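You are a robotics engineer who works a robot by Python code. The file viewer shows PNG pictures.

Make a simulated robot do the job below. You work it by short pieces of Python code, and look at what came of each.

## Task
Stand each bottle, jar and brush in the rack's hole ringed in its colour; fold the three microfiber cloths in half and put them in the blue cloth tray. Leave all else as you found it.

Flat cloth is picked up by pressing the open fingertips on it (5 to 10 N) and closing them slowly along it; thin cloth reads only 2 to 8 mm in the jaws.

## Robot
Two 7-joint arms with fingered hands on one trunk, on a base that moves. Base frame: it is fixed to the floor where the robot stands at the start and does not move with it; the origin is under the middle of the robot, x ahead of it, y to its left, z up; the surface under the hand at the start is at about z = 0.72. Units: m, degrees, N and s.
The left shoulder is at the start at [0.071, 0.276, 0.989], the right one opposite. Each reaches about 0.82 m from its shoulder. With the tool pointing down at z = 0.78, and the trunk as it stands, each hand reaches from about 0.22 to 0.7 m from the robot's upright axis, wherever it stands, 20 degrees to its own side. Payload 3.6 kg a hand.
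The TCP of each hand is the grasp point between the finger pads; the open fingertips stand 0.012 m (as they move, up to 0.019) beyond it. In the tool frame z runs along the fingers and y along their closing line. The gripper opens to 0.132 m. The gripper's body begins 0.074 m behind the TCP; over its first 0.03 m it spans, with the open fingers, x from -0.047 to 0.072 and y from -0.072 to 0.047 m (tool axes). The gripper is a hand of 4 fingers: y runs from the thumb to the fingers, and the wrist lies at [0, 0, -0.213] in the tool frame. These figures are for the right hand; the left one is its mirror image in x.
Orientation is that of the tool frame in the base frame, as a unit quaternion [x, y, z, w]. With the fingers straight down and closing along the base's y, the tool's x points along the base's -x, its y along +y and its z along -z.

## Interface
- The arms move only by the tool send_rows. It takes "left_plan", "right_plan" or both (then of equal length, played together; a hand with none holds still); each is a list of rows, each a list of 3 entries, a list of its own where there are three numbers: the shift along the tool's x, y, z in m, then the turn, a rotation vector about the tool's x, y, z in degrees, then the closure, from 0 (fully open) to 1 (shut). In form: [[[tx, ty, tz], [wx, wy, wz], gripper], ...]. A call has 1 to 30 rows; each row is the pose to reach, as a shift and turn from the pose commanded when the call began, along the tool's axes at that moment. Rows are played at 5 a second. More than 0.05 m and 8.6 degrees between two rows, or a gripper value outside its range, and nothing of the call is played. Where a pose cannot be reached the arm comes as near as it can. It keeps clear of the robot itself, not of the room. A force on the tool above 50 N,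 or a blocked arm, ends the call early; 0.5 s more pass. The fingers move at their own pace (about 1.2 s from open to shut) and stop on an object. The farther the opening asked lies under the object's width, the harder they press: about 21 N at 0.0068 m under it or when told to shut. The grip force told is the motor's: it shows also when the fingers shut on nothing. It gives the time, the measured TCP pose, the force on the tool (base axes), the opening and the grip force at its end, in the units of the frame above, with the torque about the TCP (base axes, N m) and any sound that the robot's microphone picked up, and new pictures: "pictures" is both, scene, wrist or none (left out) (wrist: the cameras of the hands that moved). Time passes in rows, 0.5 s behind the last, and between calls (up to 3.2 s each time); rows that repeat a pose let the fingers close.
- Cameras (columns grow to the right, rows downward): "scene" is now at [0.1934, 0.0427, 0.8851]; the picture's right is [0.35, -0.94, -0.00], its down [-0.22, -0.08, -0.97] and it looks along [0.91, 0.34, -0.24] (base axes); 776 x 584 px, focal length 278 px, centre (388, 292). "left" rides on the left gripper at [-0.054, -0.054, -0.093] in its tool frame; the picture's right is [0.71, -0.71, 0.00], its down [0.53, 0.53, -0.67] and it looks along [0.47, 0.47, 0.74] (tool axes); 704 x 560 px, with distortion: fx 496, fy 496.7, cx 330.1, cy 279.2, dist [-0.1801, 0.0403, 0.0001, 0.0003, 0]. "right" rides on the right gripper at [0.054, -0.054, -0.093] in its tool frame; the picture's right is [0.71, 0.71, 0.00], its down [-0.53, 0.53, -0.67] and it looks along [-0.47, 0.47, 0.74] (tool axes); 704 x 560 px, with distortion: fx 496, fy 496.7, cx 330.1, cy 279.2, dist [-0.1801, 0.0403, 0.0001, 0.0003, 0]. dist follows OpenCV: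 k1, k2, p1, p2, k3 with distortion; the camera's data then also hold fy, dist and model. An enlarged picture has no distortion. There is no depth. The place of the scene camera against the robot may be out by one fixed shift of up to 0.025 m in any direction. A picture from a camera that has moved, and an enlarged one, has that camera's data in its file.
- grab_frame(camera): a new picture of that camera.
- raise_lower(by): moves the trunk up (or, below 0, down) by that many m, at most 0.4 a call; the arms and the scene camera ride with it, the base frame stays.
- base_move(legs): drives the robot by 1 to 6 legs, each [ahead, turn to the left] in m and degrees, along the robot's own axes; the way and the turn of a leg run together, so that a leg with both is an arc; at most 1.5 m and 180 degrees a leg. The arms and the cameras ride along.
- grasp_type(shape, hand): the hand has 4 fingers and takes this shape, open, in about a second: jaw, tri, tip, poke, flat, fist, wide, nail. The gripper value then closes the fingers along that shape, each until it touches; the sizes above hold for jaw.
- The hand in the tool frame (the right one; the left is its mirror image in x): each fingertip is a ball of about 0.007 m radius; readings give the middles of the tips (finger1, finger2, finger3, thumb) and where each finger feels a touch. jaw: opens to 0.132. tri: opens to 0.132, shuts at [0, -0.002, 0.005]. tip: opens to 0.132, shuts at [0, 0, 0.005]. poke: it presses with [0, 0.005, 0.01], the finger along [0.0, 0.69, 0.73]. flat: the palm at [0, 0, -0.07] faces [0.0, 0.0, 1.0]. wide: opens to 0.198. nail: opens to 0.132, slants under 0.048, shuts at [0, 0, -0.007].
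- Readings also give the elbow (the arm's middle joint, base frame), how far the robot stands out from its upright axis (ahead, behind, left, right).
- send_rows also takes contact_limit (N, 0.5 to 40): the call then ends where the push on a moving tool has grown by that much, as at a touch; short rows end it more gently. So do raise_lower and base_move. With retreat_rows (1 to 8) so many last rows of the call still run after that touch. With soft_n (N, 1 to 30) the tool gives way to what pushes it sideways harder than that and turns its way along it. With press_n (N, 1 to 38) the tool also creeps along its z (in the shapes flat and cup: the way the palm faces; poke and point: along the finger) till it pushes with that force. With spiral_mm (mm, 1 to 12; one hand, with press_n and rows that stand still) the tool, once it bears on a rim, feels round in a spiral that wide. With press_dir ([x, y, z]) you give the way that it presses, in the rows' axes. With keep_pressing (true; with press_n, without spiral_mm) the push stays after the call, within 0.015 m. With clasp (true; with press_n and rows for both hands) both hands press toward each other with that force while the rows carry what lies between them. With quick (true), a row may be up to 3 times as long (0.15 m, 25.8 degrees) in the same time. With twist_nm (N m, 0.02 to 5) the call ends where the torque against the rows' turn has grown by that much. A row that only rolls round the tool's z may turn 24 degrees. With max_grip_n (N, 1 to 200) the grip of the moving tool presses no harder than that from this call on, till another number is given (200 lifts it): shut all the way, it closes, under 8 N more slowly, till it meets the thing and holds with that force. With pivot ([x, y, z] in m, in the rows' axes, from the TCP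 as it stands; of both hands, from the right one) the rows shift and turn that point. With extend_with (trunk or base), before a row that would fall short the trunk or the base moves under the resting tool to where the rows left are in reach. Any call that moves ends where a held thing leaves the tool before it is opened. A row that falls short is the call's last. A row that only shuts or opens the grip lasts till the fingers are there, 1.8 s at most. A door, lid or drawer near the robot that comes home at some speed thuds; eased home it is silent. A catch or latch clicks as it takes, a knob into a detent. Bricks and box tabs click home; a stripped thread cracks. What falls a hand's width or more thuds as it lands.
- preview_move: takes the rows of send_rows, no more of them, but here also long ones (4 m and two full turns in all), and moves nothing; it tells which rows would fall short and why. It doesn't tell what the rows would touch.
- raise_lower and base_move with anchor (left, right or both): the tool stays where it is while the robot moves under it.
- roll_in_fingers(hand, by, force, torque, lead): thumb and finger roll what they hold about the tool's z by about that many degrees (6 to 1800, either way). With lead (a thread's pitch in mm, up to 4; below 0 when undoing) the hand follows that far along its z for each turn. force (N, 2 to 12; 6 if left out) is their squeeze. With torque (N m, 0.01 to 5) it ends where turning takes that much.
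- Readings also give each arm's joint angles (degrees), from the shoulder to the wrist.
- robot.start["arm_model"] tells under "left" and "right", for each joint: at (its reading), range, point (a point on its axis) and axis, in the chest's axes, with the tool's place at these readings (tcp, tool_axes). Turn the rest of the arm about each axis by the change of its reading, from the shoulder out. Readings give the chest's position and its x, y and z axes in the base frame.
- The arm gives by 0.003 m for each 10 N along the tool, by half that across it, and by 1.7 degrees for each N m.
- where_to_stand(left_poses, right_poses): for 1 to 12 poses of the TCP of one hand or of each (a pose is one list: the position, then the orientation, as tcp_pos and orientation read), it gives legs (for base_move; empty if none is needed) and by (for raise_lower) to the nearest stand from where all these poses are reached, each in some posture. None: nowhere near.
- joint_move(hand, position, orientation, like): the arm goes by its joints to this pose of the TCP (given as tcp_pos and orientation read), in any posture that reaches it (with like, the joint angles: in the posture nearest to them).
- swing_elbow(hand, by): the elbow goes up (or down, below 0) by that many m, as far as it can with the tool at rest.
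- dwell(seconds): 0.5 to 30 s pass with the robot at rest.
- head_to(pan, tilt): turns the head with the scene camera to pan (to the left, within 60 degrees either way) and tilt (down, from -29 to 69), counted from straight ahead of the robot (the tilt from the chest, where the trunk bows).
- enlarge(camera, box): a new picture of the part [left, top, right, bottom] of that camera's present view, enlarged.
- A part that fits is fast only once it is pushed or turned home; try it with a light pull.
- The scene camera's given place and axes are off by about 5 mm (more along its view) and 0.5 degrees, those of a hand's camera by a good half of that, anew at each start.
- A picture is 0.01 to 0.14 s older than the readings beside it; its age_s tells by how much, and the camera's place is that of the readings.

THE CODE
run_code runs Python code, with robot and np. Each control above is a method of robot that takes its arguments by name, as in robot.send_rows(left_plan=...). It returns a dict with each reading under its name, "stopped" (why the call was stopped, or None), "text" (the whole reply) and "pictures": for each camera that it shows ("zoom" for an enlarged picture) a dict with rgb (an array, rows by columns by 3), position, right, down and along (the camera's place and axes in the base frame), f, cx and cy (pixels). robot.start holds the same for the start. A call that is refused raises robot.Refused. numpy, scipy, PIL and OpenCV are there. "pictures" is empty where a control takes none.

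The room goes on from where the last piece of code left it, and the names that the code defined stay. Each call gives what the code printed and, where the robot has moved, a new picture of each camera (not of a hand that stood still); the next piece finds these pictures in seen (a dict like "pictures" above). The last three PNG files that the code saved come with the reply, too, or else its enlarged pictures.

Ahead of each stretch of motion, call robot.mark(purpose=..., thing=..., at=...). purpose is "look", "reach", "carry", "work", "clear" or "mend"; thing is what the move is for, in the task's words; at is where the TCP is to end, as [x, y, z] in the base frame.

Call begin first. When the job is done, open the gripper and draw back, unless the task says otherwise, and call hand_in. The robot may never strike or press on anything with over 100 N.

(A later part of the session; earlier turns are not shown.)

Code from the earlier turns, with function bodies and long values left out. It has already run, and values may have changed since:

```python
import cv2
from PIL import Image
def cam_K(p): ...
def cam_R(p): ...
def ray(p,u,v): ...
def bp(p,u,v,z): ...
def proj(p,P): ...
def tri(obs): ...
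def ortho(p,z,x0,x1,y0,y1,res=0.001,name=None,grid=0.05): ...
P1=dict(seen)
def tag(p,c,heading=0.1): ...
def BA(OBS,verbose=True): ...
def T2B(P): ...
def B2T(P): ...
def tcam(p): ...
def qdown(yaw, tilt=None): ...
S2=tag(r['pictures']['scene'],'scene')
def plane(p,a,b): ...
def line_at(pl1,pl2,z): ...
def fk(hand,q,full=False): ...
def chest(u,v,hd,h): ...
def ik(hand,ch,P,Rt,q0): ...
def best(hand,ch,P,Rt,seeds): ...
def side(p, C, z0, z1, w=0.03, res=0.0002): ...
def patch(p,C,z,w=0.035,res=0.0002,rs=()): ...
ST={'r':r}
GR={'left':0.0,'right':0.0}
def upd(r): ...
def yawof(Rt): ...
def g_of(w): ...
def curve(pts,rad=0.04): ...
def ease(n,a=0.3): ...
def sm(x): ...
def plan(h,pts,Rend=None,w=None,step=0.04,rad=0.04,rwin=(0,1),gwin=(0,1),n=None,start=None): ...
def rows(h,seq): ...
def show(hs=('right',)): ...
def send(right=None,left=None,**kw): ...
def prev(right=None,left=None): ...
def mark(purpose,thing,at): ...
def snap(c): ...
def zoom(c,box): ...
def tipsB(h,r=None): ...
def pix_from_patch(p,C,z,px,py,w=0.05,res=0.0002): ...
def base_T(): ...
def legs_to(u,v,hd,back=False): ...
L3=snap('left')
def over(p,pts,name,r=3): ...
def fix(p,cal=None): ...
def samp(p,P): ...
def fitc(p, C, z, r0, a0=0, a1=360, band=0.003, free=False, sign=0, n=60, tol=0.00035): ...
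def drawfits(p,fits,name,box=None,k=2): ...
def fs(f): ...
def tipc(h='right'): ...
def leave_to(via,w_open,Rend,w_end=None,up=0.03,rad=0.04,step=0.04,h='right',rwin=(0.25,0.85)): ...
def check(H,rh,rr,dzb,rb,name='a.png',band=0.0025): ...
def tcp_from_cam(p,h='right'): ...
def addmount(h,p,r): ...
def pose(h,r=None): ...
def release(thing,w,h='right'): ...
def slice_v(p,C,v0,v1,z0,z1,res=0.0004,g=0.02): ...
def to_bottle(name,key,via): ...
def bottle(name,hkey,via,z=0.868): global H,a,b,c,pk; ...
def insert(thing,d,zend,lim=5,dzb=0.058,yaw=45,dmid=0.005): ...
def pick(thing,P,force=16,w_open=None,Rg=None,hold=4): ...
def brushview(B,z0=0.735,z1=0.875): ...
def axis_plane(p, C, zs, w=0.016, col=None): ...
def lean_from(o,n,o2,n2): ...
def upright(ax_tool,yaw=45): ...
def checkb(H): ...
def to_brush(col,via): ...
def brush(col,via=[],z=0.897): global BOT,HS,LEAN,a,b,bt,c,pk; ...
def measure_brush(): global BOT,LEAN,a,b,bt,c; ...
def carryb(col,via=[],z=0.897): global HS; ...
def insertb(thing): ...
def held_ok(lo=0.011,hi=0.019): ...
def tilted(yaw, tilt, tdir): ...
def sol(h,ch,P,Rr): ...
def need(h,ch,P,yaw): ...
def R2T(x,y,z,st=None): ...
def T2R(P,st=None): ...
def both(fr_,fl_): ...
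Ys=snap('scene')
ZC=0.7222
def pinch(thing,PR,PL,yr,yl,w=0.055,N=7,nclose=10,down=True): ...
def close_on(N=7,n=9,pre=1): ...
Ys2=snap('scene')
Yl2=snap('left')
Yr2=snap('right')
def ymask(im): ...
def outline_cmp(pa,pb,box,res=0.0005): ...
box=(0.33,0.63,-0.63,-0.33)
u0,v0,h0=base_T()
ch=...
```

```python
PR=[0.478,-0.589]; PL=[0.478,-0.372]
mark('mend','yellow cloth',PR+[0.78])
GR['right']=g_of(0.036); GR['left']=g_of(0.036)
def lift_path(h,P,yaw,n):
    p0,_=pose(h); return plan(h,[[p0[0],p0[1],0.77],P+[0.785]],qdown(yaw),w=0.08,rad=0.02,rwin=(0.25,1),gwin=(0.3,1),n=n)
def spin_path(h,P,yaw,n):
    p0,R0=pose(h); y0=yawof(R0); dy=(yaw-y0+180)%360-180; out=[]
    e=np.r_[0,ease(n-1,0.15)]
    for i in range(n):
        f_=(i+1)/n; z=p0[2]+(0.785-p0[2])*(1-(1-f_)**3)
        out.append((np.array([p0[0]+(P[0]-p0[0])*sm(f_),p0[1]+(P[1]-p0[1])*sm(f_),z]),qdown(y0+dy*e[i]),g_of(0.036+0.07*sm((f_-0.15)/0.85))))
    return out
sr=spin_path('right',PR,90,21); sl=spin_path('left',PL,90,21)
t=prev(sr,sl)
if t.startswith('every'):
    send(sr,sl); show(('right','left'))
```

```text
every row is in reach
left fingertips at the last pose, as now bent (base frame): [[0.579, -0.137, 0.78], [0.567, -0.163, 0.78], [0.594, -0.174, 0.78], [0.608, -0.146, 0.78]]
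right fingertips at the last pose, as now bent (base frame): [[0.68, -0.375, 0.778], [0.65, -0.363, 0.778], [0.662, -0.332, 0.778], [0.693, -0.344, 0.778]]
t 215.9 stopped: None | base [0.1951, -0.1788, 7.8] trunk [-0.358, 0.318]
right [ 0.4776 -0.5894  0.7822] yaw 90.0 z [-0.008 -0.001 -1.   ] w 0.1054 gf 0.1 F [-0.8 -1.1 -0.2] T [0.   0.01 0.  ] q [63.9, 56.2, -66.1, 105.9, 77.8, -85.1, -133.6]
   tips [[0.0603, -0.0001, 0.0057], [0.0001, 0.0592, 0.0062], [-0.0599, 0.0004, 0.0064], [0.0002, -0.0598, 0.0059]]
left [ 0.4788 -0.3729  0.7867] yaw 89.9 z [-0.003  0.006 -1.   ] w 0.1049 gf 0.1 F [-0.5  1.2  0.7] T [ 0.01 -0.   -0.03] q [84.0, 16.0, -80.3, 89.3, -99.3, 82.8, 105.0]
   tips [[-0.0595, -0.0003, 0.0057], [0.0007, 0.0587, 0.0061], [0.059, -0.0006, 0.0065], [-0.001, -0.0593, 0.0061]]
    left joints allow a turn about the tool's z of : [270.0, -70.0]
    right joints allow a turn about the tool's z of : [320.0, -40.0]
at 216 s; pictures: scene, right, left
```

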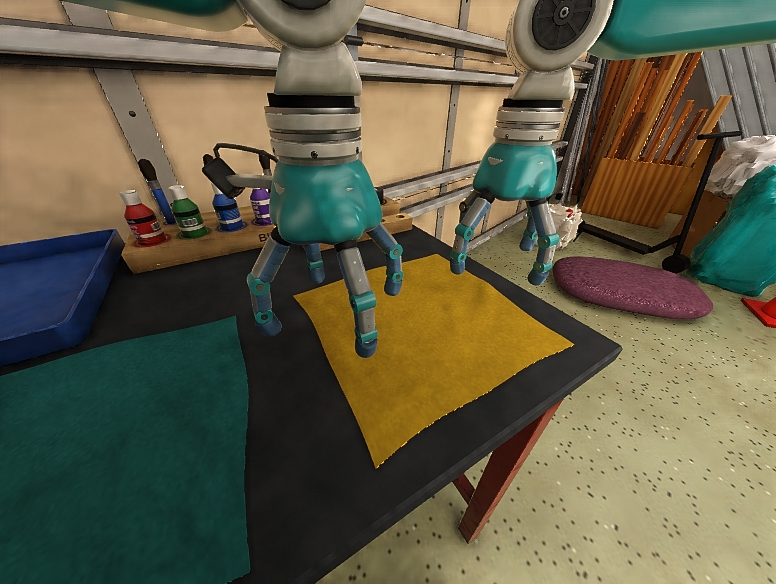

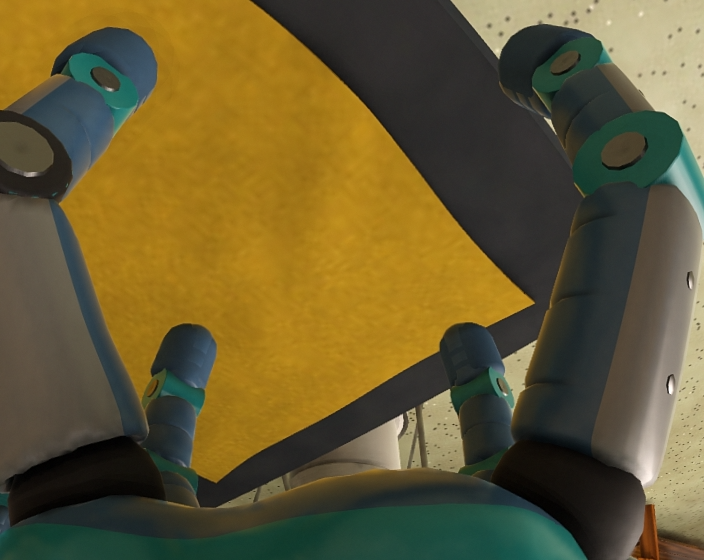

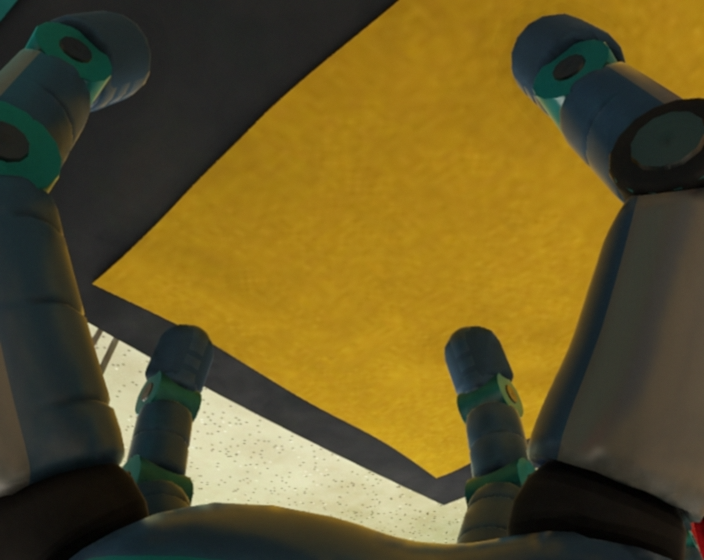

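```python
upd(robot.grasp_type(shape='tip',hand='right')); GR['right']=0.0; show()
tr=np.array(ST['r']['right_fingertips']); reach_=np.abs(tr[:,0]).max(); gap=pose('left')[0][1]-pose('right')[0][1]-2*reach_-0.014; print('gap between idle tips',gap)
if gap>0.006:
    upd(robot.grasp_type(shape='tip',hand='left')); GR['left']=0.0; show(('left',))
Ys3=snap('scene')
ortho(tcam(Ys3),ZC,0.32,0.64,-0.64,-0.32,0.0005,'a.png',0.02);
```

```text
t 216.8 stopped: None | base [0.1951, -0.1788, 7.8] trunk [-0.358, 0.318]
right [ 0.4787 -0.5882  0.7823] yaw 89.7 z [-0.007  0.    -1.   ] w 0.1309 gf 0.0 F [-0.7 -0.1 -0.2] T [-0.01  0.01 -0.01] q [63.9, 56.2, -66.1, 105.8, 77.8, -85.1, -133.4]
   tips [[0.0923, 0.0007, -0.0053], [0.0004, 0.0718, 0.0055], [-0.0955, 0.0004, -0.0083], [-0.0003, -0.0728, 0.0062]]
gap between idle tips 0.010294668474407699
t 217.7 stopped: None | base [0.1951, -0.1788, 7.8] trunk [-0.358, 0.318]
left [ 0.4789 -0.3729  0.7865] yaw 89.8 z [-0.003  0.006 -1.   ] w 0.1307 gf 0.1 F [-0.8  0.6  0.5] T [-0.02 -0.03  0.03] q [84.0, 16.0, -80.3, 89.3, -99.3, 82.8, 105.0]
   tips [[-0.0923, -0.0005, -0.0061], [-0.0003, 0.0723, 0.0046], [0.0936, 0.0, -0.006], [0.0004, -0.0731, 0.0058]]
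at 218 s; pictures: scene, right, left, a.png
```

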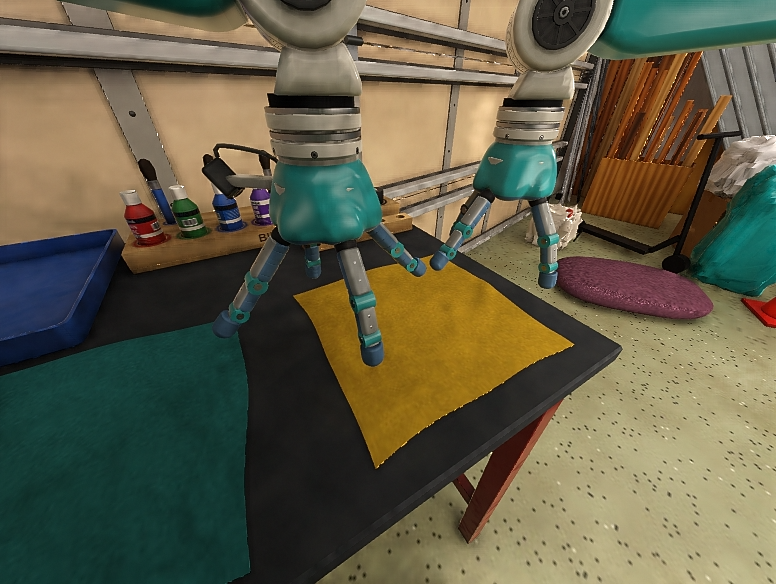

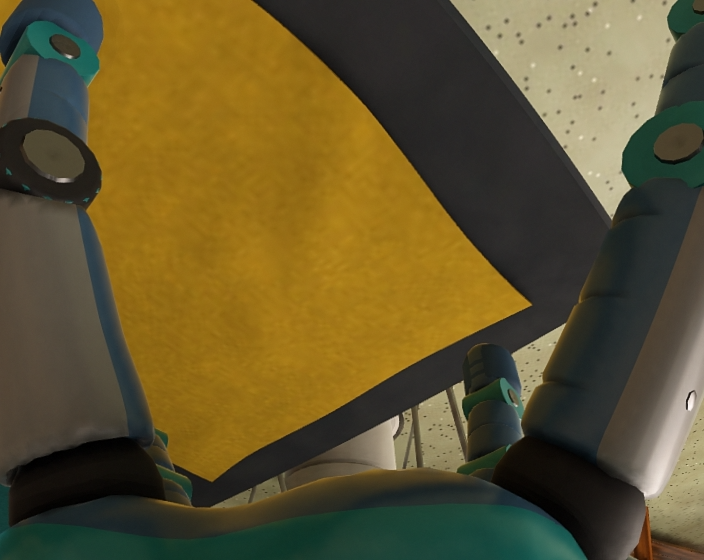

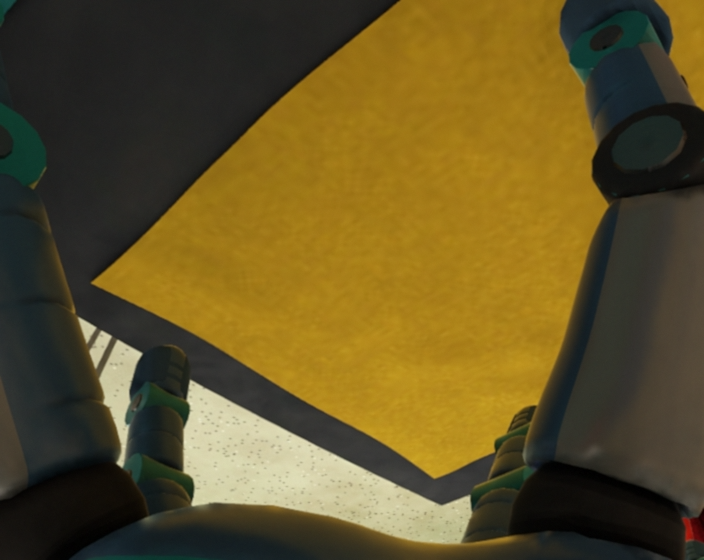

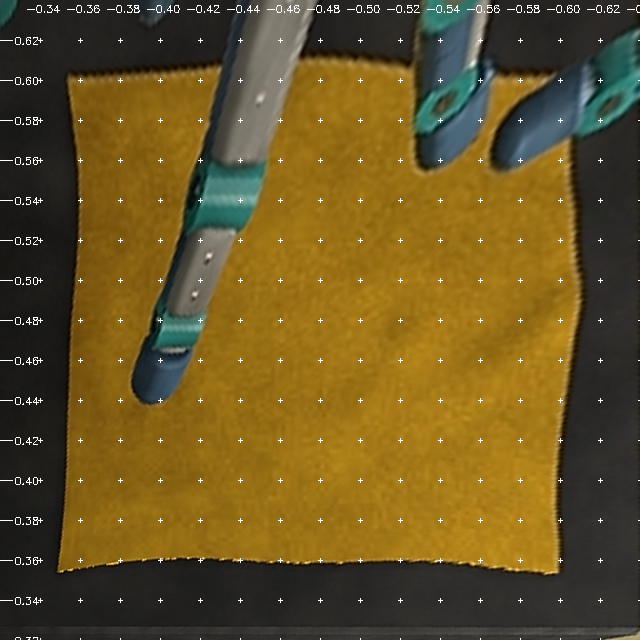

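```python
def pinch(thing,PR,PL,yr,yl,w=0.08,N=6,nclose=14,down=True,purpose='reach'):
    if down:
        mark(purpose,thing,[PR[0],PR[1],0.738])
        sr,sl=both(lambda n:plan('right',[[PR[0],PR[1],0.76],[PR[0],PR[1],0.737]],qdown(yr),w=w,rad=0.02,step=0.02,rwin=(0,0.7),gwin=(0,0.7),n=n),
                   lambda n:plan('left',[[PL[0],PL[1],0.76],[PL[0],PL[1],0.737]],qdown(yl),w=w,rad=0.02,step=0.02,rwin=(0,0.7),gwin=(0,0.7),n=n))
        t=robot.preview_move(right_plan=rows('right',sr),left_plan=rows('left',sl))['text']
        if not t.startswith('every'): print(t); return
        send(sr,sl); show(('right','left'))
    mark('work',thing,[PR[0],PR[1],0.733])
    g0=g_of(w); gs=[g0]*6+list(np.linspace(g0,1,nclose+1)[1:])+[1.0]
    pl_=[[[0,0,0],[0,0,0],float(g)] for g in gs]
    r=upd(robot.send_rows(right_plan=pl_,left_plan=pl_,press_n=N,max_grip_n=25)); GR['right']=GR['left']=1.0
    show(('right','left'))
pinch('yellow cloth',[0.4775,-0.587],[0.479,-0.372],90,90,purpose='mend')
```

```text
t 219.0 stopped: None | base [0.1951, -0.1788, 7.8] trunk [-0.358, 0.318]
right [ 0.4762 -0.587   0.7376] yaw -269.8 z [-0.    -0.005 -1.   ] w 0.0835 gf 0.0 F [-0.3  0.1 -0.2] T [-0.01  0.01 -0.01] q [60.4, 53.6, -68.6, 103.2, 72.8, -81.2, -134.3]
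   tips [[0.0968, 0.0003, -0.0104], [-0.0004, 0.0453, 0.0055], [-0.0937, 0.0005, -0.0079], [0.0003, -0.0522, 0.0061]]
left [ 0.4779 -0.3725  0.737 ] yaw 89.8 z [ 0.004  0.001 -1.   ] w 0.0842 gf 0.0 F [0.1 0.6 1.2] T [-0.02 -0.01 -0.02] q [79.9, 14.0, -84.1, 86.1, -103.8, 78.5, 104.0]
   tips [[-0.0943, -0.0005, -0.0074], [0.0, 0.0449, 0.0054], [0.0936, 0.0, -0.006], [0.0001, -0.0511, 0.0055]]
    left joints allow a turn about the tool's z of : [270.0, -70.0]
    right joints allow a turn about the tool's z of : [330.0, -40.0]
t 221.5 stopped: stopped in row 8 (right hand): the held thing left the tool; the commanded pose is now the measured one | base [0.1951, -0.1788, 7.8] trunk [-0.358, 0.318]
right [ 0.477  -0.5857  0.7316] yaw -269.8 z [ 0.003 -0.003 -1.   ] w 0.0678 gf 0.1 F [ 2.2 -0.1  5.9] T [0.02 0.09 0.01] q [59.9, 53.2, -68.9, 102.6, 72.0, -80.5, -134.4]
   tips [[0.095, 0.0001, -0.0094], [-0.0003, 0.0352, 0.0044], [-0.0946, 0.0001, -0.0087], [0.0002, -0.0428, 0.0049]]
left [ 0.4792 -0.3722  0.7329] yaw -269.7 z [ 0.011 -0.006 -1.   ] w 0.0469 gf 3.5 F [0.9 0.3 4.9] T [ 0.02 -0.04 -0.04] q [79.6, 13.9, -84.4, 86.1, -104.6, 78.0, 104.8]
   tips [[-0.0824, -0.0003, -0.0001], [0.0001, 0.0255, 0.0032], [0.0844, 0.0004, -0.0013], [0.0004, -0.0299, 0.0051]]
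    left_mean force : [0.16, 0.69, 4.79]
    right_mean force : [0.0, -0.06, 3.71]
    left joints allow a turn about the tool's z of : [270.0, -70.0]
    right joints allow a turn about the tool's z of : [330.0, -40.0]
    stopped in row 8 (right hand) : the held thing left the tool; the commanded pose is now the measured one
at 222 s; pictures: scene, right, left
```

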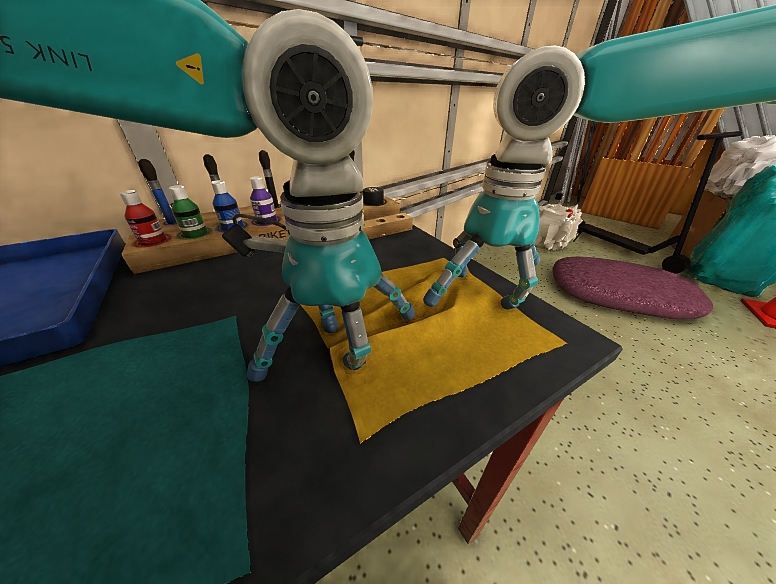

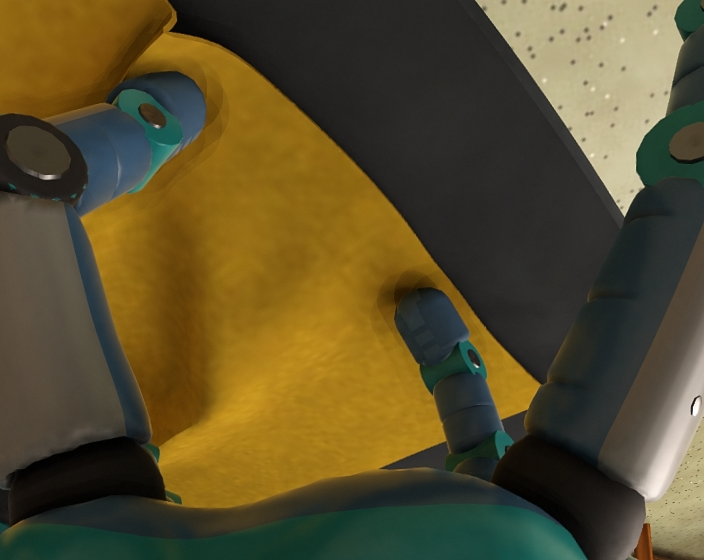

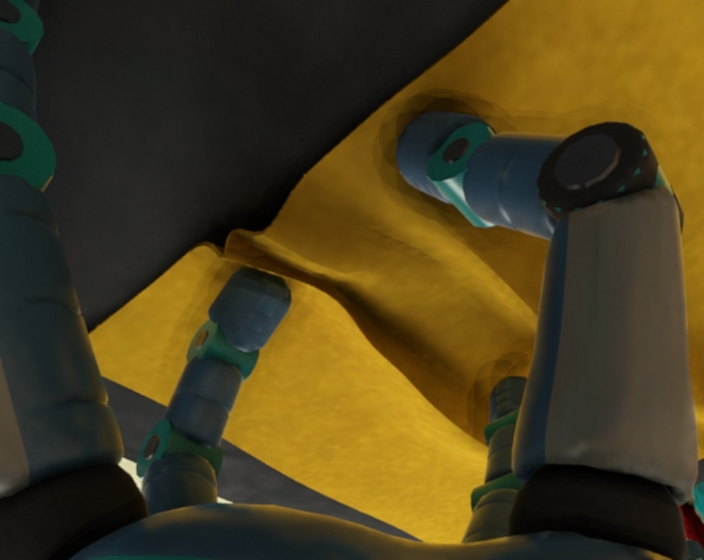

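```python
def shut(N=6,F=6,n=8,hands=('right','left')):
    pls={h+'_plan':[[[0,0,0],[0,0,0],1.0]]*n for h in hands}
    upd(robot.send_rows(**pls,press_n=N,max_grip_n=F))
    for h in hands: GR[h]=1.0
    show(('right','left'))
shut()
```

```text
t 228.4 stopped: None | base [0.1951, -0.1788, 7.8] trunk [-0.358, 0.318]
right [ 0.4769 -0.5874  0.7333] yaw -269.7 z [-0.007 -0.004 -1.   ] w 0.0691 gf 0.1 F [-0.4 -0.8  6.1] T [0.   0.24 0.05] q [60.1, 53.0, -68.9, 102.3, 72.6, -81.0, -134.7]
   tips [[0.0959, 0.0001, -0.0082], [0.0001, 0.0405, 0.0043], [-0.0958, -0.0001, -0.0105], [-0.0006, -0.0409, 0.0049]]
left [ 0.4794 -0.3736  0.7324] yaw -269.7 z [ 0.012 -0.004 -1.   ] w 0.0203 gf 5.7 F [1.5 0.8 6.6] T [-0.01 -0.05  0.04] q [79.4, 13.9, -84.4, 85.9, -104.6, 77.9, 104.6]
   tips [[-0.0808, -0.0003, 0.0017], [0.0006, 0.0082, 0.0024], [0.0751, 0.0004, 0.0046], [0.0005, -0.014, 0.0029]]
    left_mean force : [1.09, 1.72, 6.17]
    right_mean force : [-0.09, -0.55, 6.09]
    left joints allow a turn about the tool's z of : [270.0, -70.0]
    right joints allow a turn about the tool's z of : [330.0, -40.0]
at 228 s; pictures: scene, left
```

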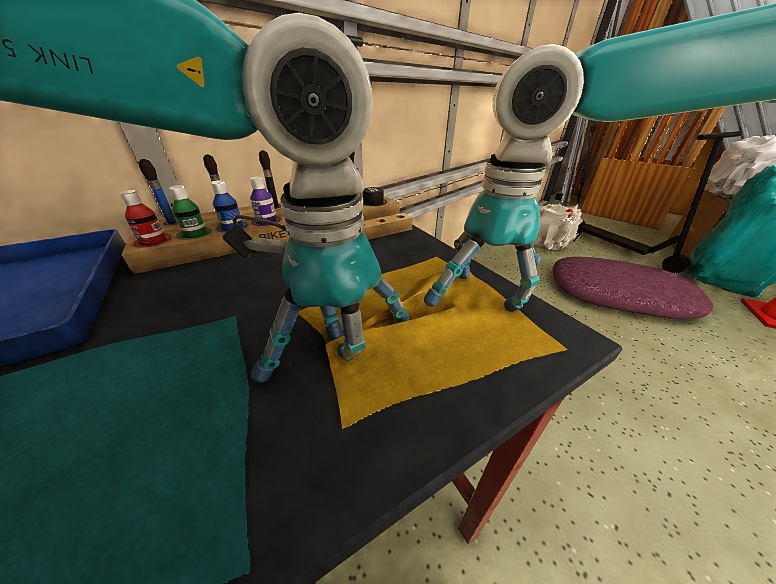

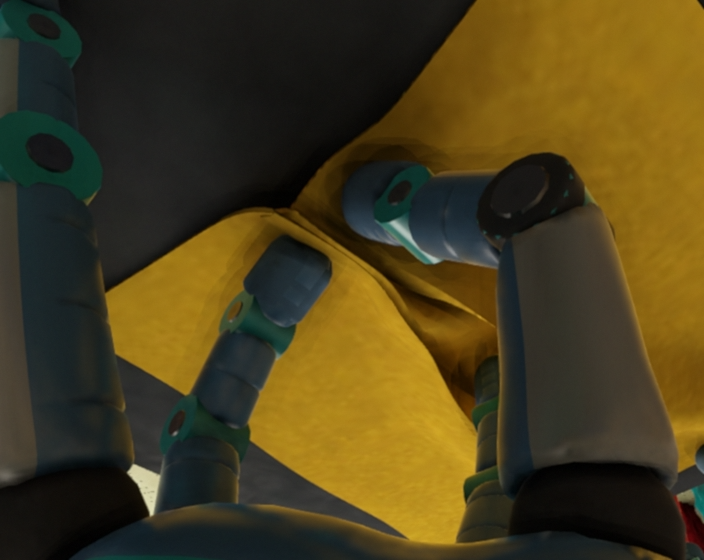

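```python
print(ST['r']['text'])
Za=zoom('scene',[280,270,440,390]); Zb=zoom('scene',[400,240,580,375]); Zc=zoom('left',[200,120,520,380])
```

```text
time: 228.4
left_tcp_pos: [0.5873, -0.1551, 0.7313]
left_orientation: [0.836, -0.549, 0.005, -0.004]
left_ft_force: [1.1, 1.3, 6.6]
left_mean force: [1.09, 1.72, 6.17]
left_ft_torque: [0.01, -0.05, 0.04]
left_grip_width: 0.0203
left_gripper_force: 5.7
left_shape: tip
left_fingertips: [[-0.0808, -0.0003, 0.0017], [0.0006, 0.0082, 0.0024], [0.0751, 0.0004, 0.0046], [0.0005, -0.014, 0.0029]]
left_joint angles: [79.4, 13.9, -84.4, 85.9, -104.6, 77.9, 104.6]
left_elbow: [0.5129, 0.1187, 1.0106]
right_tcp_pos: [0.669, -0.3517, 0.7329]
right_orientation: [0.835, -0.55, 0.0, 0.004]
right_ft_force: [-0.1, -0.9, 6.1]
right_mean force: [-0.09, -0.55, 6.09]
right_ft_torque: [-0.09, 0.22, 0.05]
right_grip_width: 0.0691
right_gripper_force: 0.1
right_shape: tip
right_fingertips: [[0.0959, 0.0001, -0.0082], [0.0001, 0.0405, 0.0043], [-0.0958, -0.0001, -0.0105], [-0.0006, -0.0409, 0.0049]]
right_joint angles: [60.1, 53.0, -68.9, 102.3, 72.6, -81.0, -134.7]
right_elbow: [0.54, -0.6029, 1.0058]
left joints allow a turn about the tool's z of: [270.0, -70.0]
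right joints allow a turn about the tool's z of: [330.0, -40.0]
trunk travel left (down, up): [-0.358, 0.318]
robot x, y, heading: [0.1951, -0.1788, 7.8]
stands out: [0.538, 0.255, 0.345, 0.534]
chest position: [0.2082, -0.1746, 1.0802]
chest axes: [[0.989, 0.1358, -0.0585], [-0.136, 0.9907, -0.0002], [0.0579, 0.0081, 0.9983]]
head pan, tilt: [-15.1, 34.9]
at 228 s; pictures: 339_zoom.png, 340_zoom.png, 341_zoom.png
```

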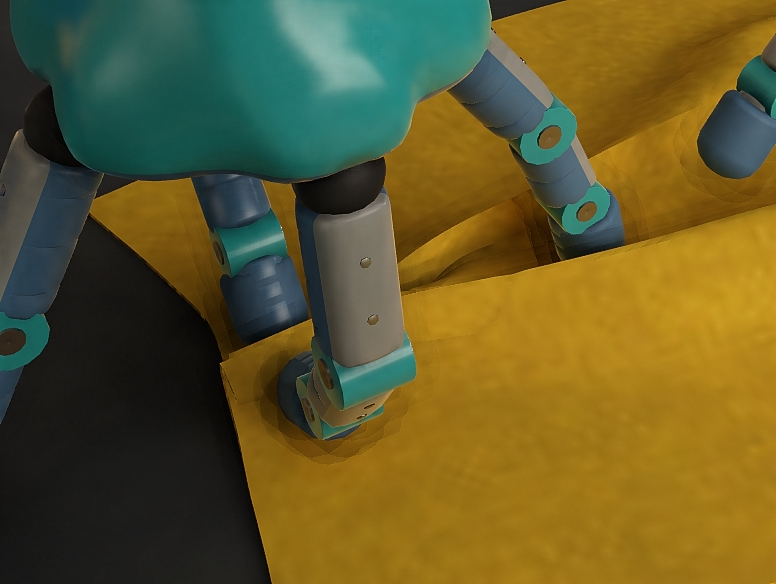

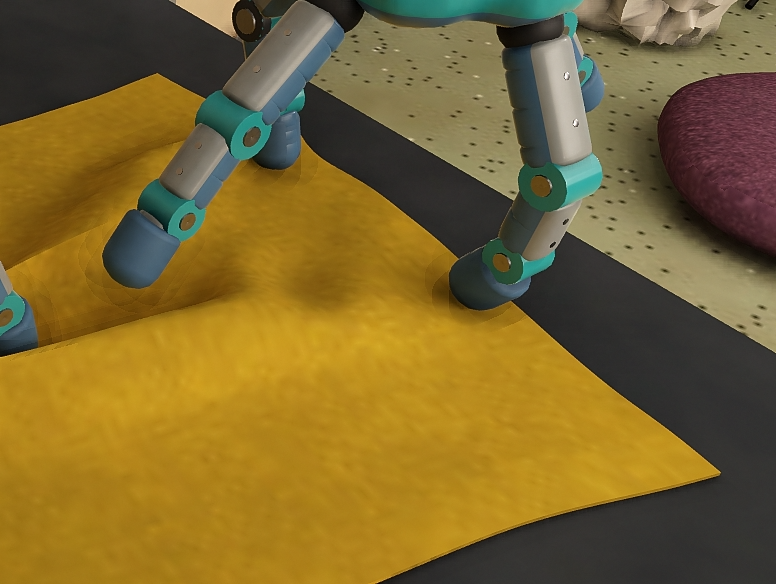

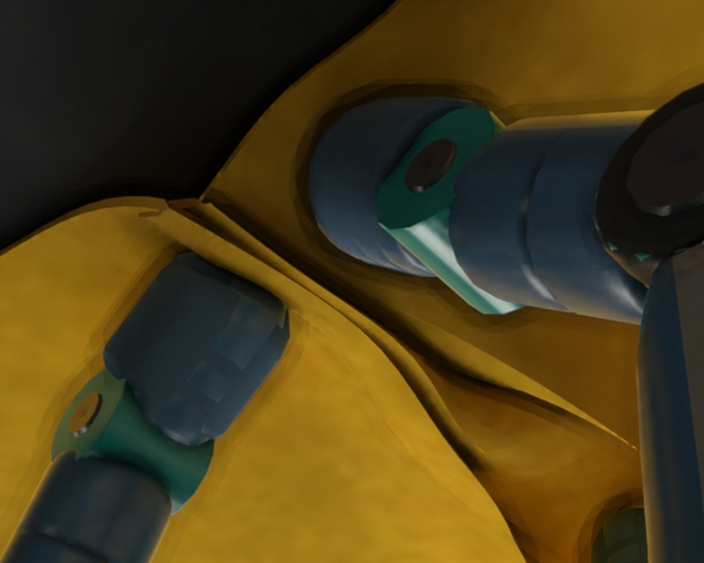

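```python
pz=tcam(tag(Zb,'scene'))
print('corners',bp(pz,157,74,ZC).round(4),bp(pz,720,473,ZC).round(4))
print('edge',[bp(pz,*uv,ZC+0.001).round(4).tolist() for uv in((235,110),(305,145),(380,195),(470,262),(520,308),(620,392))])
print('tips',B2T(tipsB('right')).round(4))
ortho(tcam(snap('scene')),ZC,0.32,0.64,-0.64,-0.32,0.0005,'a.png',0.02)
Image.fromarray(snap('right')['rgb']).save('b.png')
```

```text
corners [ 0.5913 -0.5948  0.7222] [ 0.3526 -0.5842  0.7222]
edge [[0.5528, -0.6009, 0.7232], [0.5211, -0.6057, 0.7232], [0.4846, -0.6045, 0.7232], [0.4439, -0.6002, 0.7232], [0.421, -0.5947, 0.7232], [0.3834, -0.5878, 0.7232]]
tips [[ 0.4776 -0.6818  0.7415]
 [ 0.4368 -0.5862  0.7289]
 [ 0.4773 -0.4901  0.743 ]
 [ 0.5182 -0.5853  0.7277]]
at 228 s; pictures: a.png, b.png
```

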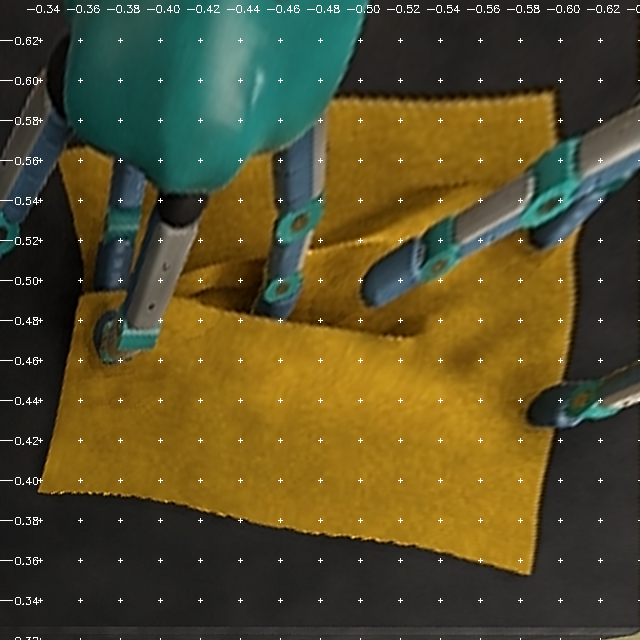

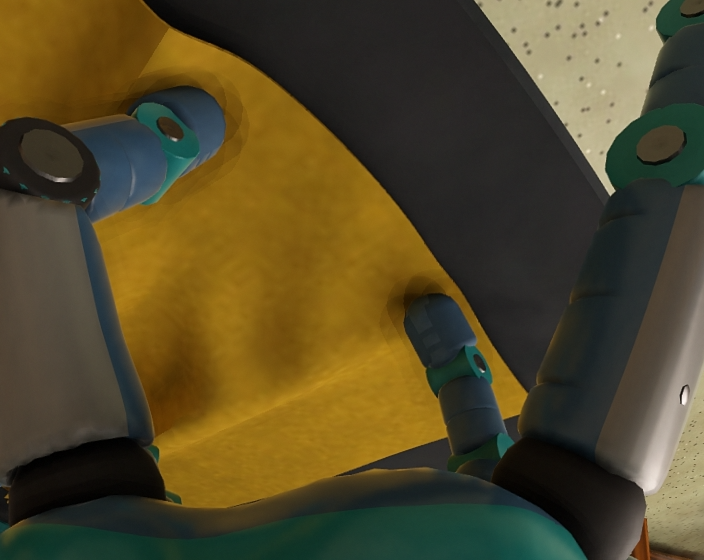

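```python
p0,R0=pose('right'); mark('mend','yellow cloth',[0.476,-0.582,0.733])
g5=g_of(0.05)
seq=[(p0+[0,0,0.006],qdown(90),g_of(0.069)),(np.array([0.476,-0.584,0.742]),qdown(90),g_of(0.058)),(np.array([0.476,-0.582,0.740]),qdown(90),g5),(np.array([0.476,-0.582,0.736]),qdown(90),g5)]
send(seq,max_grip_n=8); show()
pl_=[[[0,0,0],[0,0,0],g5]]*5+[[[0,0,0],[0,0,0],1.0]]*3
upd(robot.send_rows(right_plan=pl_,press_n=5,max_grip_n=8)); GR['right']=1.0; show(('right','left'))
```

```text
t 229.7 stopped: None | base [0.1951, -0.1788, 7.8] trunk [-0.358, 0.318]
right [ 0.4758 -0.5806  0.7339] yaw -269.7 z [ 0.004 -0.003 -1.   ] w 0.0478 gf 0.1 F [-0.2  0.2  0. ] T [0.02 0.02 0.  ] q [60.0, 52.9, -68.9, 103.4, 71.9, -80.8, -133.4]
   tips [[0.0959, 0.0001, -0.0082], [0.0003, 0.0277, 0.004], [-0.094, -0.0005, -0.0087], [0.0002, -0.0294, 0.004]]
    right joints allow a turn about the tool's z of : [330.0, -40.0]
t 231.8 stopped: None | base [0.1951, -0.1788, 7.8] trunk [-0.358, 0.318]
right [ 0.4754 -0.5806  0.7337] yaw -269.7 z [ 0.003 -0.003 -1.   ] w 0.0338 gf 0.1 F [-0.4  0.7  4.5] T [-0.02  0.05  0.03] q [60.0, 52.9, -68.9, 103.3, 72.0, -80.9, -133.5]
   tips [[0.0938, 0.0001, -0.0083], [-0.0001, 0.0303, 0.0054], [-0.0934, -0.0003, -0.0075], [0.0001, -0.0188, 0.0061]]
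left [ 0.4794 -0.3736  0.7324] yaw -269.7 z [ 0.012 -0.005 -1.   ] w 0.0203 gf 6.1 F [0.4 0.4 6.2] T [-0.03 -0.04  0.03] q [79.4, 13.9, -84.4, 85.9, -104.6, 77.9, 104.6]
   tips [[-0.0808, -0.0003, 0.0017], [0.0006, 0.0082, 0.0024], [0.0751, 0.0004, 0.0046], [-0.0002, -0.014, 0.0024]]
    left_mean force : [1.34, 0.74, 6.45]
    right_mean force : [-0.73, -0.46, 4.93]
    right joints allow a turn about the tool's z of : [330.0, -40.0]
at 232 s; pictures: scene, right
```

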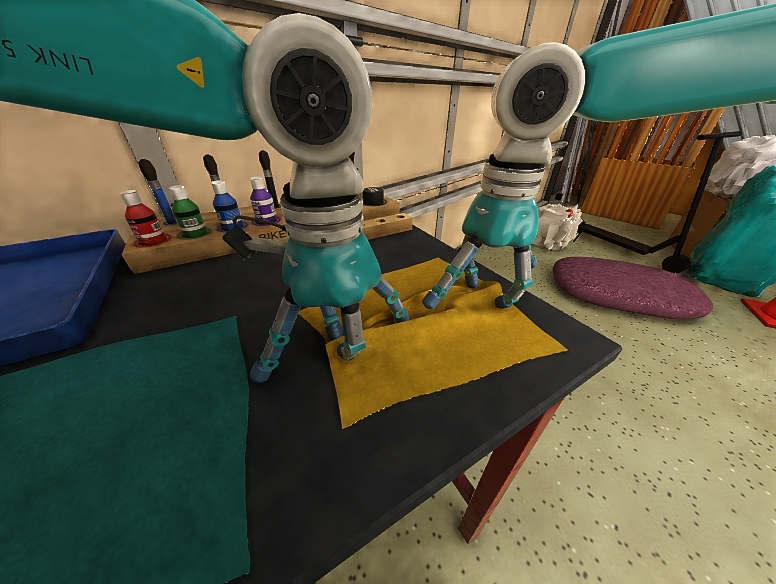

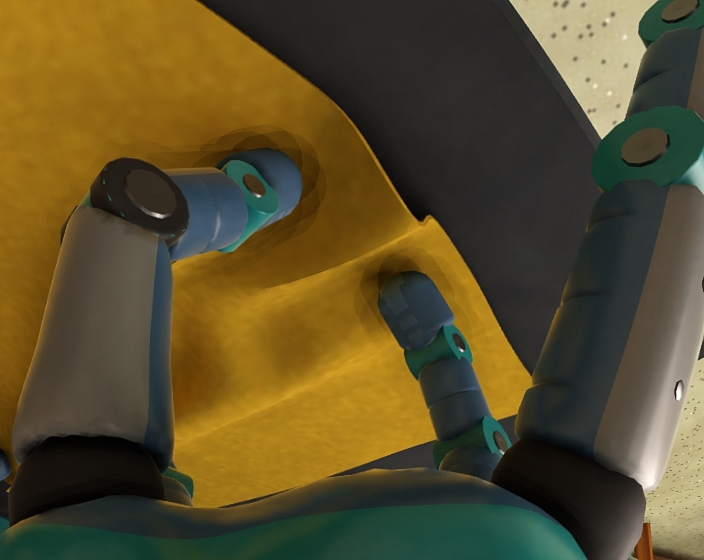

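```python
shut(N=5,F=8,n=5,hands=('right',))
```

```text
t 233.4 stopped: None | base [0.1951, -0.1788, 7.8] trunk [-0.358, 0.318]
right [ 0.477  -0.5805  0.7324] yaw -269.7 z [ 0.009 -0.001 -1.   ] w 0.0052 gf 1.7 F [-0.8 -2.3 13.5] T [-0.01  0.06  0.  ] q [59.9, 52.7, -68.9, 103.0, 71.7, -80.6, -133.6]
   tips [[0.0954, -0.0003, -0.009], [-0.0001, 0.0163, 0.0054], [-0.0934, -0.0003, -0.0075], [0.0008, -0.0018, 0.0053]]
left [ 0.4793 -0.3735  0.7324] yaw -269.7 z [ 0.013 -0.005 -1.   ] w 0.0202 gf 5.6 F [1.1 0.1 5.9] T [-0.03 -0.06  0.01] q [79.4, 13.9, -84.5, 85.8, -104.7, 77.8, 104.6]
   tips [[-0.0822, 0.0003, 0.002], [0.0006, 0.0082, 0.0024], [0.0751, 0.0004, 0.0046], [-0.0002, -0.014, 0.0024]]
    left_mean force : [1.22, 0.8, 6.21]
    right_mean force : [-0.18, -0.7, 5.5]
    right joints allow a turn about the tool's z of : [330.0, -40.0]
at 233 s; pictures: scene, right
```

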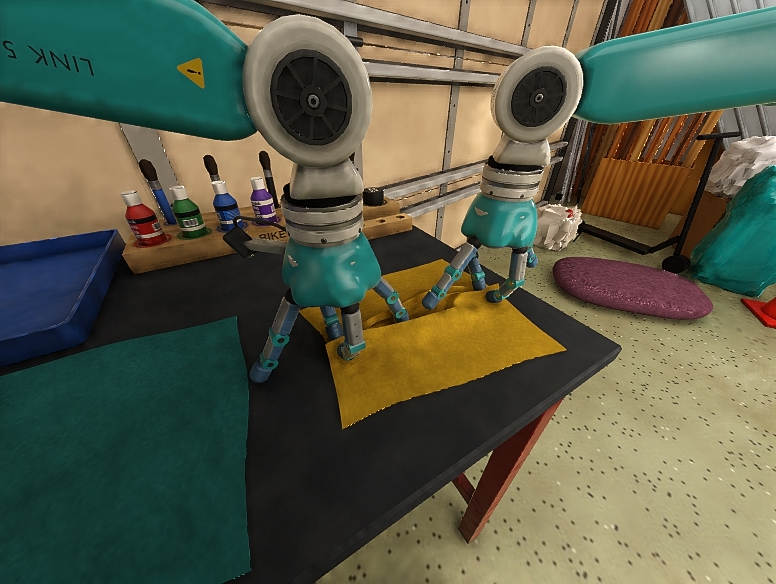

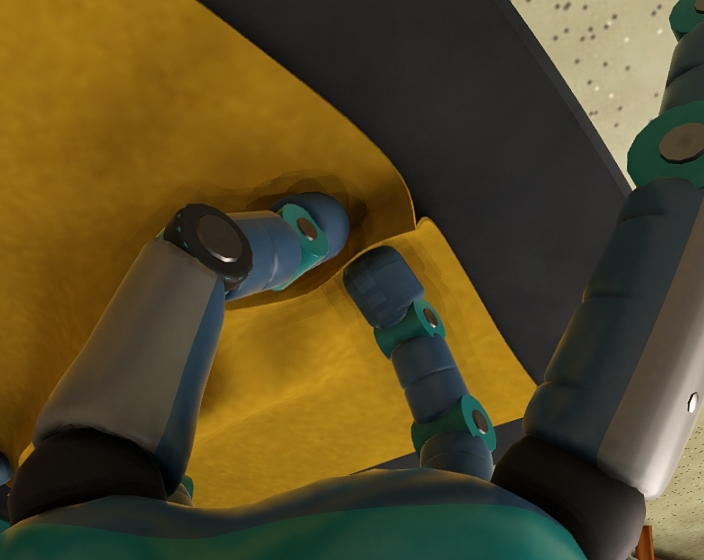

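```python
mark('work','yellow cloth',[0.477,-0.58,0.77])
def lift_both(dz,pre=3,n=6,**kw):
    out={}
    for h in('right','left'):
        p0,R0=pose(h); out[h]=[(p0,R0,1.0)]*pre+[(p0+[0,0,dz*f_],R0,1.0) for f_ in ease(n)]
    send(out['right'],out['left'],**kw); show(('right','left'))
lift_both(0.035,max_grip_n=15)
```

```text
t 235.7 stopped: None | base [0.1951, -0.1788, 7.8] trunk [-0.358, 0.318]
right [ 0.477  -0.5808  0.7616] yaw -269.7 z [ 0.004 -0.001 -1.   ] w 0.0066 gf 14.9 F [-0.2  0.1  0.7] T [0.02 0.05 0.02] q [62.0, 54.6, -67.2, 105.7, 74.6, -83.3, -132.8]
   tips [[0.0743, -0.0002, 0.0035], [-0.0002, 0.0138, 0.003], [-0.0819, 0.001, 0.0008], [0.0002, 0.0005, 0.0032]]
left [ 0.4779 -0.373   0.765 ] yaw -269.8 z [ 0.006 -0.004 -1.   ] w 0.0175 gf 15.2 F [-1.1  0.2  0.8] T [ 0.   -0.02  0.01] q [82.1, 15.5, -82.0, 88.9, -101.9, 80.7, 105.6]
   tips [[-0.076, -0.0004, 0.0041], [0.0005, 0.0069, 0.0009], [0.0751, 0.0004, 0.0046], [0.0, -0.009, 0.0012]]
    left joints allow a turn about the tool's z of : [270.0, -70.0]
    right joints allow a turn about the tool's z of : [320.0, -40.0]
at 236 s; pictures: scene, right, left
```

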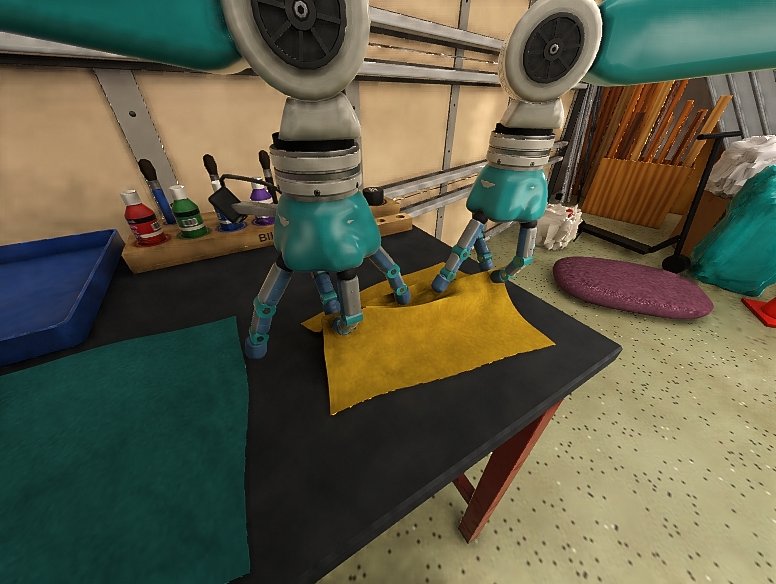

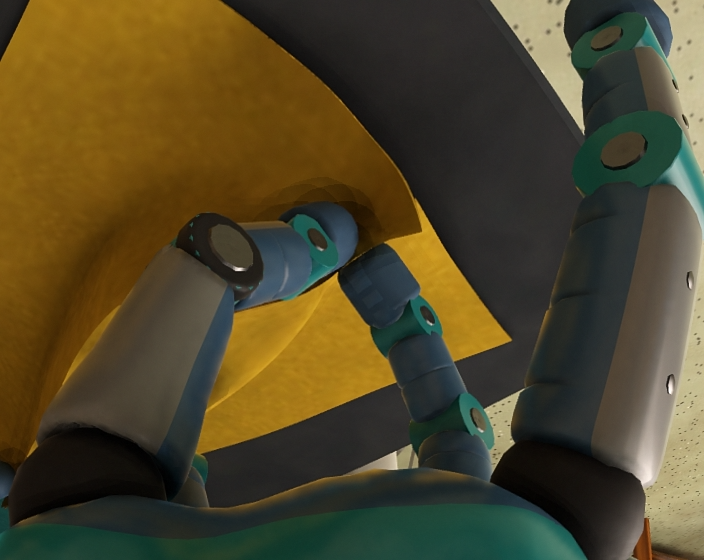

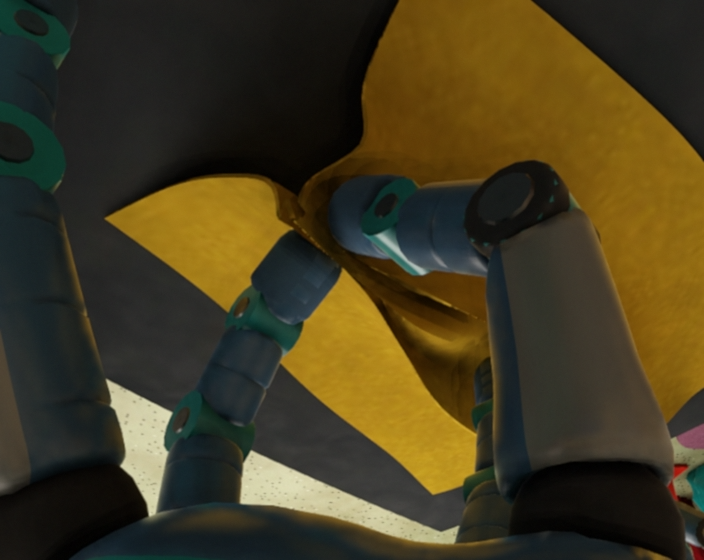

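```python
mark('work','yellow cloth',[0.484,-0.58,0.87])
pr,_=pose('right'); pl,_=pose('left')
sr,sl=both(lambda n:plan('right',[[0.484,pr[1]+0.001,0.872]],qdown(90),step=0.02,n=n),lambda n:plan('left',[[0.478,pl[1]-0.001,0.868]],qdown(90),step=0.02,n=n))
send(sr,sl); show(('right','left'))
Za=zoom('scene',[270,150,570,375])
```

```text
t 237.7 stopped: None | base [0.1951, -0.1788, 7.8] trunk [-0.358, 0.318]
right [ 0.4826 -0.5798  0.8727] yaw 89.8 z [ 0.004 -0.002 -1.   ] w 0.0063 gf 14.6 F [-0.4  0.1 -0.8] T [-0.01 -0.03  0.01] q [71.6, 58.3, -60.2, 108.7, 86.4, -93.6, -131.1]
   tips [[0.0743, -0.0002, 0.0035], [-0.0002, 0.0138, 0.003], [-0.0838, 0.0004, 0.0015], [-0.0001, 0.0009, 0.0047]]
left [ 0.4782 -0.374   0.869 ] yaw -269.7 z [ 0.001 -0.    -1.   ] w 0.0175 gf 14.9 F [-0.3 -0.2 -0.6] T [0.01 0.01 0.  ] q [90.8, 19.2, -73.7, 92.7, -92.2, 89.2, 106.7]
   tips [[-0.076, -0.0004, 0.0041], [0.0005, 0.0069, 0.0009], [0.0751, 0.0004, 0.0046], [0.0, -0.009, 0.0012]]
    left joints allow a turn about the tool's z of : [270.0, -70.0]
    right joints allow a turn about the tool's z of : [300.0, -40.0]
at 238 s; pictures: scene, right, left, 361_zoom.png
```

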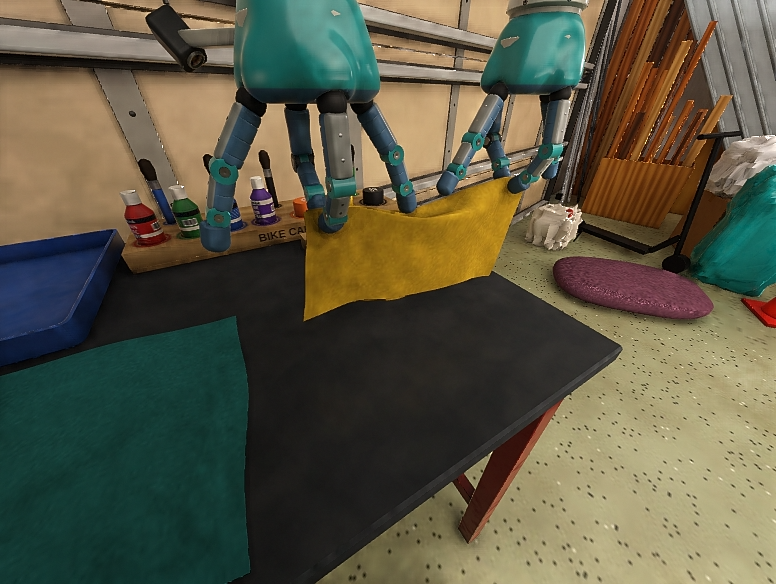

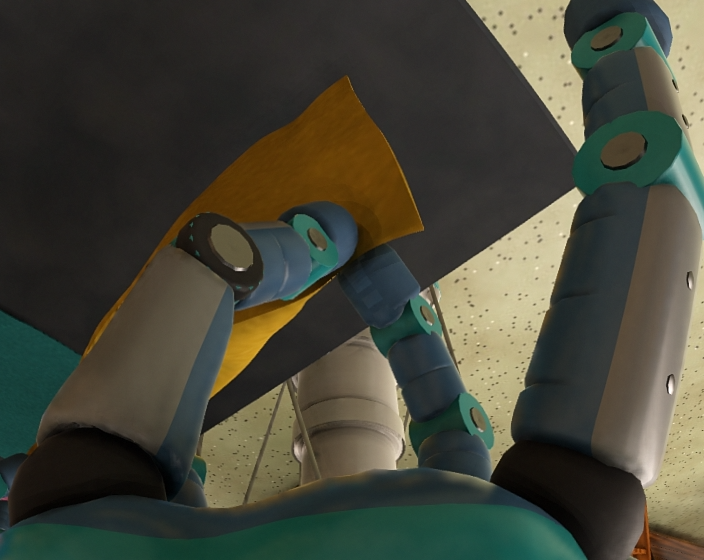

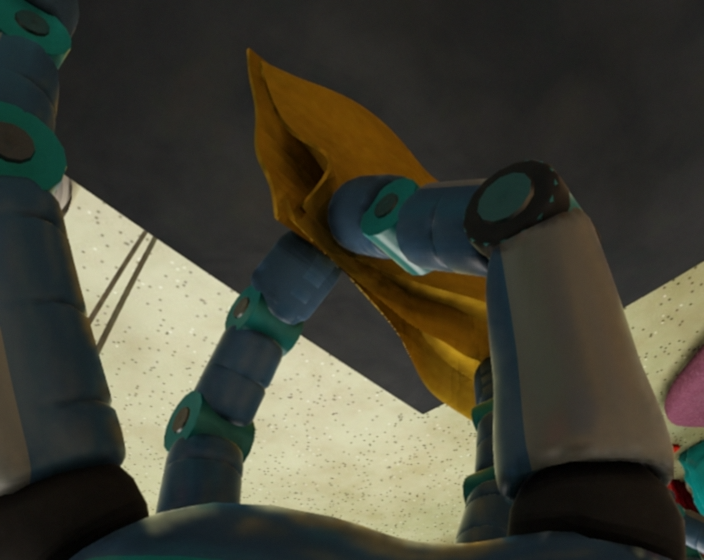

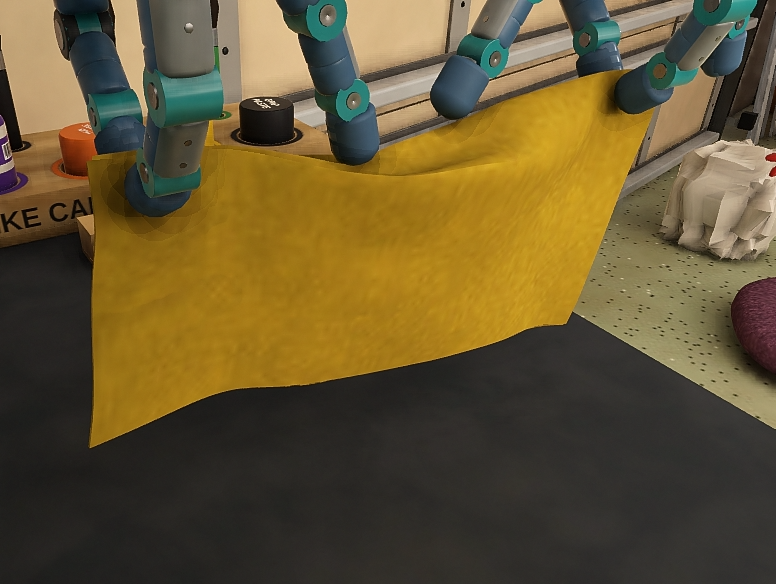

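```python
Hs=tcam(snap('scene')); Hl=tcam(snap('left')); Hr=tcam(snap('right')); pz=tcam(tag(Za['pictures']['zoom'] if 'pictures' in Za else Za,'scene'))
print('left bottom',tri([(pz,90,447),(Hl,249,48)]))
print('right bottom',tri([(pz,566,324),(Hr,347,75)]))
print('right top',tri([(pz,661,68),(Hr,423,231)]))
print('left top',tri([(pz,89,160),(Hl,279,222)]))
l3=tcam(L3)
for uv in((253,327),(340,408),(205,376),(245,400),(355,497)): print(uv,bp(l3,*uv,0).round(2))
l1=tcam(P1['left'])
for uv in((408,443),(432,462),(537,260)): print(uv,bp(l1,*uv,0).round(2))
s2t=tcam(S2); print('leg foot',[bp(s2t,*uv,0).round(3).tolist() for uv in((268,367),(271,379),(264,381))])
```

```text
left bottom (array([ 0.47359137, -0.34044505,  0.77642774]), [array([-1.9,  0.7]), array([1.4, 1.5])])
right bottom (array([ 0.47806958, -0.58900232,  0.74879202]), [array([-2.7, -0.3]), array([3. , 0.4])])
right top (array([ 0.47242613, -0.60249102,  0.87487648]), [array([-1.5,  0.3]), array([2.4, 0.7])])
left top (array([ 0.48128043, -0.35869645,  0.87360078]), [array([-2.8,  1.8]), array([2.8, 3.9])])
(253, 327) [-0.61  0.58  0.  ]
(340, 408) [-1.16  0.43  0.  ]
(205, 376) [-0.82  0.86  0.  ]
(245, 400) [-1.01  0.78  0.  ]
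(355, 497) [-2.03  0.58  0.  ]
(408, 443) [-0.78  1.81  0.  ]
(432, 462) [-1.    1.95  0.  ]
(537, 260) [-0.61  0.57  0.  ]
leg foot [[0.386, 0.304, 0.0], [0.341, 0.304, 0.0], [0.344, 0.329, 0.0]]
at 239 s; pictures: none, as the robot has not moved
```

```python
Zb=zoom('left',[200,30,440,270]); Zc=zoom('left',[300,200,520,430]); Zd=zoom('scene',[285,170,455,300])
```

```text
at 239 s; pictures: 366_zoom.png, 367_zoom.png, 368_zoom.png
```

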